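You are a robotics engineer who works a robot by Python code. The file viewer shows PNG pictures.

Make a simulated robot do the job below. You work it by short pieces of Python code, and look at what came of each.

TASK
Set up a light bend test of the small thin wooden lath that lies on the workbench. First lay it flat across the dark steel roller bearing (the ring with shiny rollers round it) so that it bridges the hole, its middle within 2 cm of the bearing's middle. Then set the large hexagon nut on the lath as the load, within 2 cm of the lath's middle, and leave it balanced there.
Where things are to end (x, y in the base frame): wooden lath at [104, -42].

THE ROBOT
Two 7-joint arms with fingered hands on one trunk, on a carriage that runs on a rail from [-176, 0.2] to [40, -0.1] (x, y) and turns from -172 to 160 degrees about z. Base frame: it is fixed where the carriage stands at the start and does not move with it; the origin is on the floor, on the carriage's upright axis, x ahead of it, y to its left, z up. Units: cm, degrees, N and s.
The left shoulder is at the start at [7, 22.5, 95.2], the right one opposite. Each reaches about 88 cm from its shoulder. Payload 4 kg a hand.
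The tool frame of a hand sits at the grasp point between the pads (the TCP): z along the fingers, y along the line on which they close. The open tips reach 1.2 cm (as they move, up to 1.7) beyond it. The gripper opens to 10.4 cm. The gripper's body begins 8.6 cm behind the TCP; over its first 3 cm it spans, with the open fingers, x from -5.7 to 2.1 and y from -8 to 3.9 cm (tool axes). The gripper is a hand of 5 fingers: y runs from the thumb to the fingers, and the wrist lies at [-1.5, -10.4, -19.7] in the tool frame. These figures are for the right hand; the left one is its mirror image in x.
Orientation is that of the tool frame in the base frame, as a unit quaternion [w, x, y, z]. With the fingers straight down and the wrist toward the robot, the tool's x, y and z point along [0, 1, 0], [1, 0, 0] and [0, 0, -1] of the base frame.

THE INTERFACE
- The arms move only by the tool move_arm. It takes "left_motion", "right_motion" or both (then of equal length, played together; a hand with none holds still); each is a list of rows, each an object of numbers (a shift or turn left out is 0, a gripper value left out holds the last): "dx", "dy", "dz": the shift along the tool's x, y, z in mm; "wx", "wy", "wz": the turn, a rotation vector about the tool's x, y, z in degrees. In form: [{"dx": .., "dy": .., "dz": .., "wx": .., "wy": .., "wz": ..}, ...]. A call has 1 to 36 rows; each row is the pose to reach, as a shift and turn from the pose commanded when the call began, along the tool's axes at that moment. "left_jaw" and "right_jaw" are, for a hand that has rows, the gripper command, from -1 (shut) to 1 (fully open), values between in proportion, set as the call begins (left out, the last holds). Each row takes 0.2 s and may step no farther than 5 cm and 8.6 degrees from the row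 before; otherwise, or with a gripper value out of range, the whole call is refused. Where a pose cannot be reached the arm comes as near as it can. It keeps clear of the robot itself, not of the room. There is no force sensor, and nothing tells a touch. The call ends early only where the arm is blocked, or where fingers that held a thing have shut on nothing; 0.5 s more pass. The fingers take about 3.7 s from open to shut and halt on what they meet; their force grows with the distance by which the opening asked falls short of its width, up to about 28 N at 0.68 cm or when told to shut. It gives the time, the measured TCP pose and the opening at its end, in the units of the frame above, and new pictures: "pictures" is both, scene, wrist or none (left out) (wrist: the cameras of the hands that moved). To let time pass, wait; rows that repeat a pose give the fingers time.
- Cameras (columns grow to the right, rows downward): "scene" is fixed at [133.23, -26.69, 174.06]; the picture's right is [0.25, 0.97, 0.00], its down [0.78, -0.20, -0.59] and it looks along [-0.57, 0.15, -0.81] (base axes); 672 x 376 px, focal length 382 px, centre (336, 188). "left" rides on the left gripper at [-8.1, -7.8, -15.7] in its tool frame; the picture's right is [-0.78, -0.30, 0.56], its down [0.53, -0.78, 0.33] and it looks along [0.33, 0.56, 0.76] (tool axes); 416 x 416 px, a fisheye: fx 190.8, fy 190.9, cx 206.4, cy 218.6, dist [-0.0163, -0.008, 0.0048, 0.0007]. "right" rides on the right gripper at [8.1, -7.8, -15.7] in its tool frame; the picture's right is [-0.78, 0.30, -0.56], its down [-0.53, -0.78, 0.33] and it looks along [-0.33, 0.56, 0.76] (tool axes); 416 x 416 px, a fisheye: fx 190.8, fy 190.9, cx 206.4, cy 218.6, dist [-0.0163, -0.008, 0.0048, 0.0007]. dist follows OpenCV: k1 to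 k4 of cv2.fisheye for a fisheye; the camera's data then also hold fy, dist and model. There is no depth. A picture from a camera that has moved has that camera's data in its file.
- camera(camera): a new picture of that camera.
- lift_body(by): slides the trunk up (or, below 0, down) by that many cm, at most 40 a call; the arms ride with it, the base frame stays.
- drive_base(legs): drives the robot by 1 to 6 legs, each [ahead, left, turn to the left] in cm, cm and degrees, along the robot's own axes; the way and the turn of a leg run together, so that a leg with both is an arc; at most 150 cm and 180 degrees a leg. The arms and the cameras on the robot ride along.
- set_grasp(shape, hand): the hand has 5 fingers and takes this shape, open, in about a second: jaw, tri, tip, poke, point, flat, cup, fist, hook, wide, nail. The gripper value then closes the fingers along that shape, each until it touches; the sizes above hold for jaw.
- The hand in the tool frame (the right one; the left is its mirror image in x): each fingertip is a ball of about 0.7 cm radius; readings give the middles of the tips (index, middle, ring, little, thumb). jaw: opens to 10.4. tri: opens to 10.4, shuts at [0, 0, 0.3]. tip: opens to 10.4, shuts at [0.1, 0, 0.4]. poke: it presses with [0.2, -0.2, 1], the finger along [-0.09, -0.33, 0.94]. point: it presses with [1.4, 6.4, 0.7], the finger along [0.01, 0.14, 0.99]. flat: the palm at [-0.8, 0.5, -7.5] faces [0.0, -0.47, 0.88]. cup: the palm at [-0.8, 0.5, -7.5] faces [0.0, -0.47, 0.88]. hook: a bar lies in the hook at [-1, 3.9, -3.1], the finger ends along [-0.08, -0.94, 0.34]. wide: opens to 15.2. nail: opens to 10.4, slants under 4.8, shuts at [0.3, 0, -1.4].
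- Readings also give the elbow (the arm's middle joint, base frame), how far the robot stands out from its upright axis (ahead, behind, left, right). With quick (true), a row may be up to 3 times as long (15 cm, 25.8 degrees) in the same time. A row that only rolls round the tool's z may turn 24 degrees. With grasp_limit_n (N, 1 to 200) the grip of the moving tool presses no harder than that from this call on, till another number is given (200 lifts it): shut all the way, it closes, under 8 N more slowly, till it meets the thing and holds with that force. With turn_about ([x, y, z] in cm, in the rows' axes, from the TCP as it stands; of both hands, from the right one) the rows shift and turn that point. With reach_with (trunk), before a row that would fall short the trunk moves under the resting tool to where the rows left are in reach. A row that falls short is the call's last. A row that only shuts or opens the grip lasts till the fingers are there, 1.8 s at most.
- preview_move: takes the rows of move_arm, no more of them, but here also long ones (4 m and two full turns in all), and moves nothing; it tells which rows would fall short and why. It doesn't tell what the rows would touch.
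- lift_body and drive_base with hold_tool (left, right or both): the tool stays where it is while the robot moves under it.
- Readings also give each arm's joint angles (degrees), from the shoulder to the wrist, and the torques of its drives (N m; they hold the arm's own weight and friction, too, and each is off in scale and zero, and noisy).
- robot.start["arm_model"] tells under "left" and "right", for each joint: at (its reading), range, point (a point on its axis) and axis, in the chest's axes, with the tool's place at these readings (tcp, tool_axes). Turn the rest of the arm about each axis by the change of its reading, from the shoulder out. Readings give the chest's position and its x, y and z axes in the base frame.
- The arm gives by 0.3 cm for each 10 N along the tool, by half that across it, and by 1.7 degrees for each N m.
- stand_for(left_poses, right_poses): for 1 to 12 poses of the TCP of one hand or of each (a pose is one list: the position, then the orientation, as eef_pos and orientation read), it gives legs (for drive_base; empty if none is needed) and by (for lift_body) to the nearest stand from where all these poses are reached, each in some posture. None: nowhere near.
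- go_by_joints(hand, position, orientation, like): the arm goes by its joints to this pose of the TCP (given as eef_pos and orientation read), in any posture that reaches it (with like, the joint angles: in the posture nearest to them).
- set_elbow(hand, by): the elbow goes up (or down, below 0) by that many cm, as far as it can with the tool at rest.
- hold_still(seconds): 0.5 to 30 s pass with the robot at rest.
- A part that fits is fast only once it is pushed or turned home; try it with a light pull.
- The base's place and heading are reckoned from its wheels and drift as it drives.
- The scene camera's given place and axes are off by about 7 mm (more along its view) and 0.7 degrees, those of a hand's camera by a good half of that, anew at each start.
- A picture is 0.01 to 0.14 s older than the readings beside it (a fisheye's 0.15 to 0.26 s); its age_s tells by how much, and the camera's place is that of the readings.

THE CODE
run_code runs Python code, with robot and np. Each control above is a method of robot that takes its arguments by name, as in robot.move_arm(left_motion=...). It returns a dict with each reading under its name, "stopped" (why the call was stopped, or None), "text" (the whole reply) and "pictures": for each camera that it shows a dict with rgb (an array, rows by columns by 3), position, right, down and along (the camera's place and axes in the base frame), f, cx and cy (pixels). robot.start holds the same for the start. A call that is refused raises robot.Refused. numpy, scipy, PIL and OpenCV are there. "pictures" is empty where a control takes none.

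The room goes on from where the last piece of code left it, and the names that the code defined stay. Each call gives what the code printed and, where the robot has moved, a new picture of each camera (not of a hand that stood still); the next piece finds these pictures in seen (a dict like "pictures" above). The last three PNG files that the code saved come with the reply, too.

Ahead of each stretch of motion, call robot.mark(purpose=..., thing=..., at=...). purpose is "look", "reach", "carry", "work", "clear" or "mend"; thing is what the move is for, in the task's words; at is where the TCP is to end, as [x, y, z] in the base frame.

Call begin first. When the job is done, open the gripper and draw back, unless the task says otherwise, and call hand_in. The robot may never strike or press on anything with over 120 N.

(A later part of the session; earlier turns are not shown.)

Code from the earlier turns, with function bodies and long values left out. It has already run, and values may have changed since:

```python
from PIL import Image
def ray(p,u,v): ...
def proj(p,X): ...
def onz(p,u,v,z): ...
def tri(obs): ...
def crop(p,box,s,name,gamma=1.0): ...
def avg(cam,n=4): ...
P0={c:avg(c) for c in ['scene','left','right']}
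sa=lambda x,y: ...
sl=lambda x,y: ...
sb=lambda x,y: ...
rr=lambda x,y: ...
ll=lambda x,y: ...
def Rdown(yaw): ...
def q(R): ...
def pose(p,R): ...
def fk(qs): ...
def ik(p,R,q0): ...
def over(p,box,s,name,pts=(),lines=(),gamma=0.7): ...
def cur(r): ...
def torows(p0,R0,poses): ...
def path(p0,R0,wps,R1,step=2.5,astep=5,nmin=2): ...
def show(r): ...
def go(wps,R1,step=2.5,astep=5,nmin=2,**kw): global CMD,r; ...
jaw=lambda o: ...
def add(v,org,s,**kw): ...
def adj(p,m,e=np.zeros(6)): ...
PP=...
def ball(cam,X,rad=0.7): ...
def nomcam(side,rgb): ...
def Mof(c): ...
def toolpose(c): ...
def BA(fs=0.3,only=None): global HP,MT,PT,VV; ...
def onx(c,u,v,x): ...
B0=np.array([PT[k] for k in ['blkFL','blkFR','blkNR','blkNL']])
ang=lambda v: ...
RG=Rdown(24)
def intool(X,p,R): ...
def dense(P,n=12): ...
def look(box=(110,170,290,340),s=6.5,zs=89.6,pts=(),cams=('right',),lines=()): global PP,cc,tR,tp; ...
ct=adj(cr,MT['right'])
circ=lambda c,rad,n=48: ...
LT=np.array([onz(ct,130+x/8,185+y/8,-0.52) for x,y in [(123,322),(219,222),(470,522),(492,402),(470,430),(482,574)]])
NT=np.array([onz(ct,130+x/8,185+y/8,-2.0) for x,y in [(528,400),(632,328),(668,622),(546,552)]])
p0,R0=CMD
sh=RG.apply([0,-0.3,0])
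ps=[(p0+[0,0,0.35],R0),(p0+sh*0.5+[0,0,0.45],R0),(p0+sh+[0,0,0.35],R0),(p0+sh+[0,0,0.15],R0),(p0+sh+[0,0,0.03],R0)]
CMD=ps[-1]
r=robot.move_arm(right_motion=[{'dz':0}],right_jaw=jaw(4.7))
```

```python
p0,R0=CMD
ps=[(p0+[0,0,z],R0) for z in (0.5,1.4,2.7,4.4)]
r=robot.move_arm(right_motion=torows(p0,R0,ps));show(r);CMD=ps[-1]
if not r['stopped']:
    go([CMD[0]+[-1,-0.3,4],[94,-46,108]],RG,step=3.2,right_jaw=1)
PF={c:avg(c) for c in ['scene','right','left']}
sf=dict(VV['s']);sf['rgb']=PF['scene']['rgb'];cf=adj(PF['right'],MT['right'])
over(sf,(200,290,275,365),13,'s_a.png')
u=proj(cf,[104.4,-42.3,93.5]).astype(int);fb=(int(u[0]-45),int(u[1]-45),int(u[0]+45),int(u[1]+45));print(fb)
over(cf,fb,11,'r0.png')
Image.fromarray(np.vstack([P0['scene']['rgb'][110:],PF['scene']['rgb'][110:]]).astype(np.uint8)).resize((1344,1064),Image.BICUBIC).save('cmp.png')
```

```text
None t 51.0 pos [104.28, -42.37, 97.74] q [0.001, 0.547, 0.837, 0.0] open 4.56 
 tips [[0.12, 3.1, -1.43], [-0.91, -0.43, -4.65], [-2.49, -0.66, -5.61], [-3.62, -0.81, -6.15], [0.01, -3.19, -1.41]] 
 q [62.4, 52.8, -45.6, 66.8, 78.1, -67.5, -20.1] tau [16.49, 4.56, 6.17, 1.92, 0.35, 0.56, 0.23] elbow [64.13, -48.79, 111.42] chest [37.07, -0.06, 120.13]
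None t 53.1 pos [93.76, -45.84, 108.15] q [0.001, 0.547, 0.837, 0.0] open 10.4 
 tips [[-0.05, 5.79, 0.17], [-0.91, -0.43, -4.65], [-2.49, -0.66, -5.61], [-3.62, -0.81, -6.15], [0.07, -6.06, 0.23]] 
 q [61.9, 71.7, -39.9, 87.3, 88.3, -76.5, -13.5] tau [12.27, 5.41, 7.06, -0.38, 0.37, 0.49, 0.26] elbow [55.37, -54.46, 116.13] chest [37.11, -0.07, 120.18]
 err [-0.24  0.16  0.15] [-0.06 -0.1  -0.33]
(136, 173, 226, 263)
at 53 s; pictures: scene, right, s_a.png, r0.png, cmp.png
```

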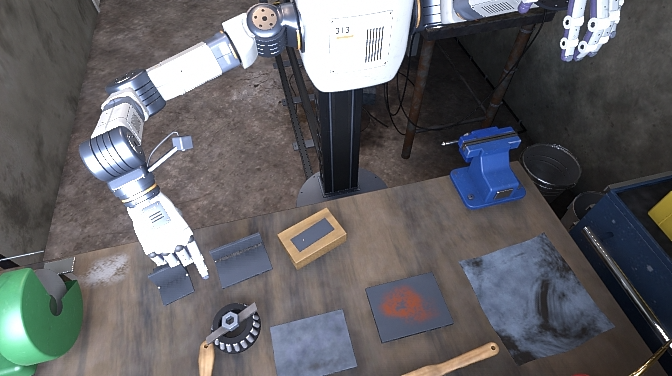

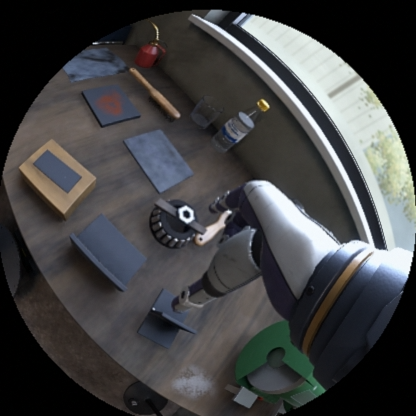

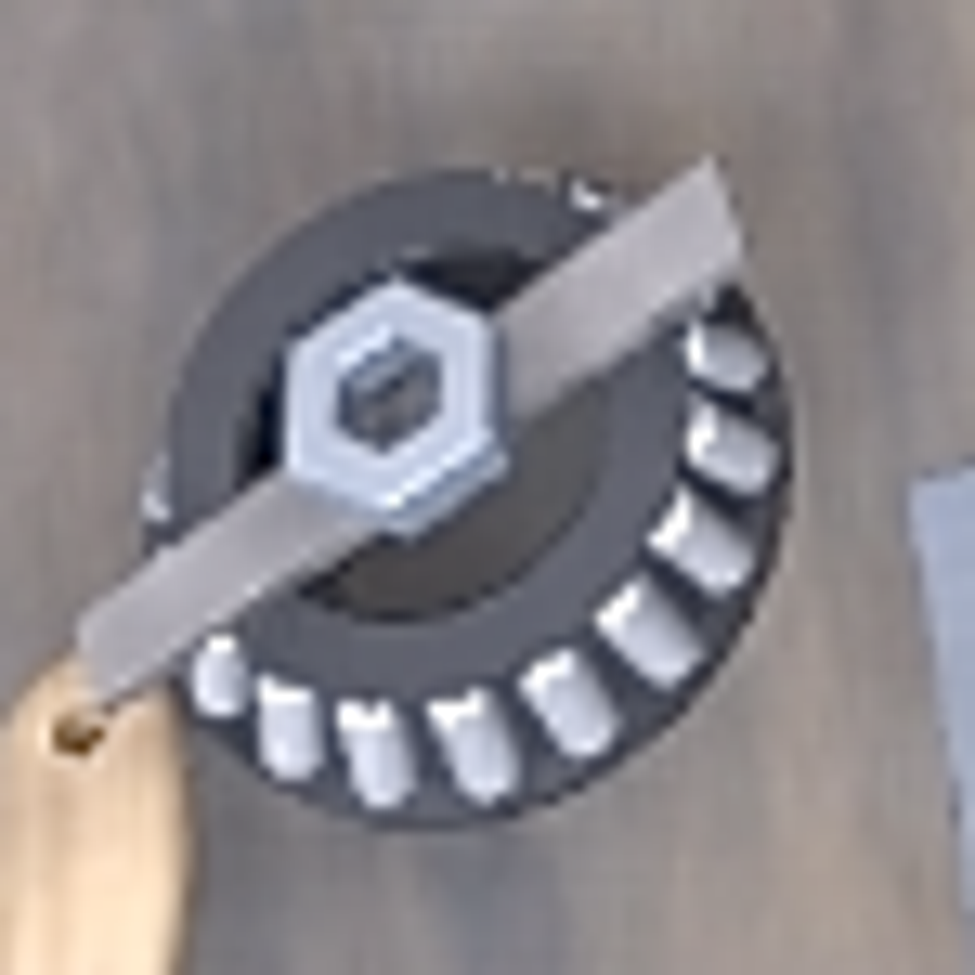

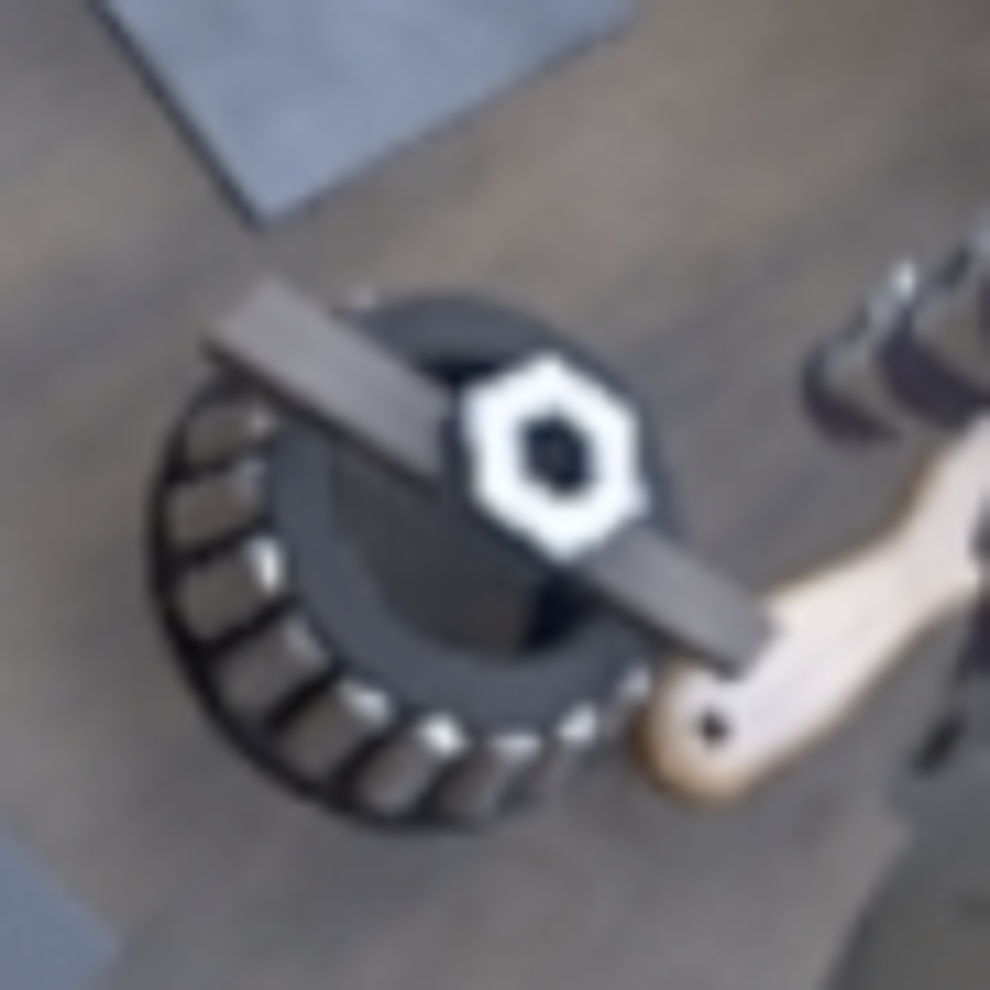

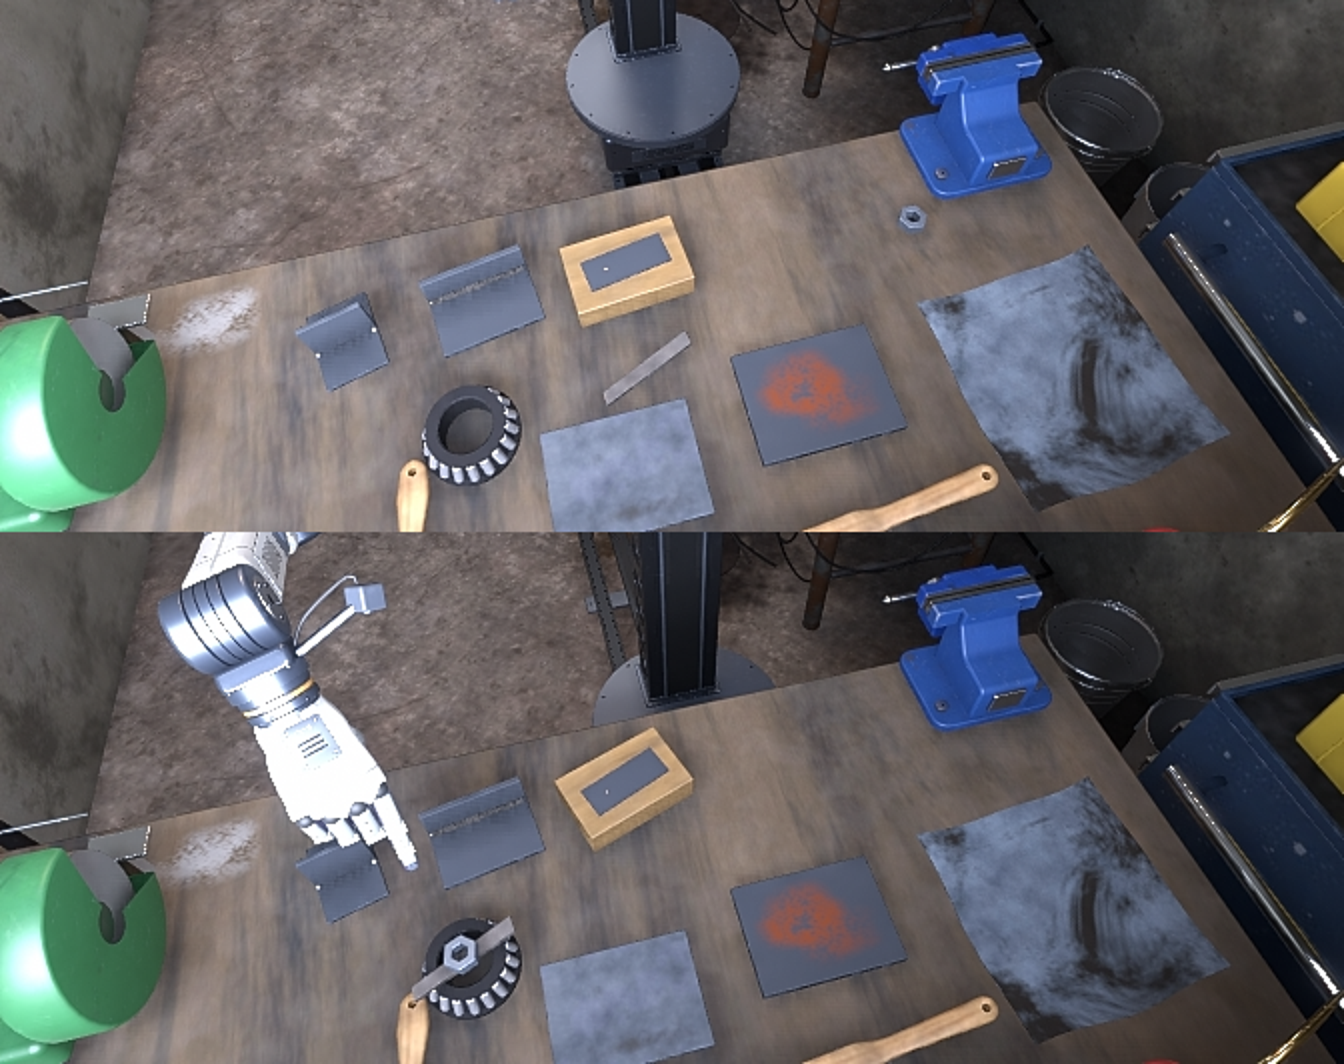

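```python
f=lambda a,b:tri([(sf,200+a[0]/13,290+a[1]/13),(cf,fb[0]+b[0]/11,fb[1]+b[1]/11)])[0]
nut=f((390,393),(556,456));lath=np.mean([f((72,622),(738,667)),f((712,153),(208,332)),f((748,250),(268,272)),f((103,712),(785,628))],0)
brg=onz(sf,200+430/13,290+438/13,93.3)
print('nut',nut,'lath',lath,'bearing',brg,np.linalg.norm((nut-lath)[:2]),np.linalg.norm((brg-lath)[:2]))
B2=np.array([onz(sf,x/2,110+(y-532)/2,93.3) for x,y in [(693,776),(592,835),(554,779),(653,728)]])
print('block',B2.mean(0)-B0.mean(0),ang(B2[0]+B2[3]-B2[1]-B2[2])-ang(B0[0]+B0[3]-B0[1]-B0[2]))
```

```text
nut [104.49 -42.21  95.54] lath [104.55 -42.13  93.92] bearing [104.55 -42.15  93.3 ] 0.10010689138340834 0.021435505038704058
block [-2.19  0.21  0.07] 13.195827610128475
at 53 s; pictures: none, as the robot has not moved
```

Request:
hand_in()

```text
Handed in.
```

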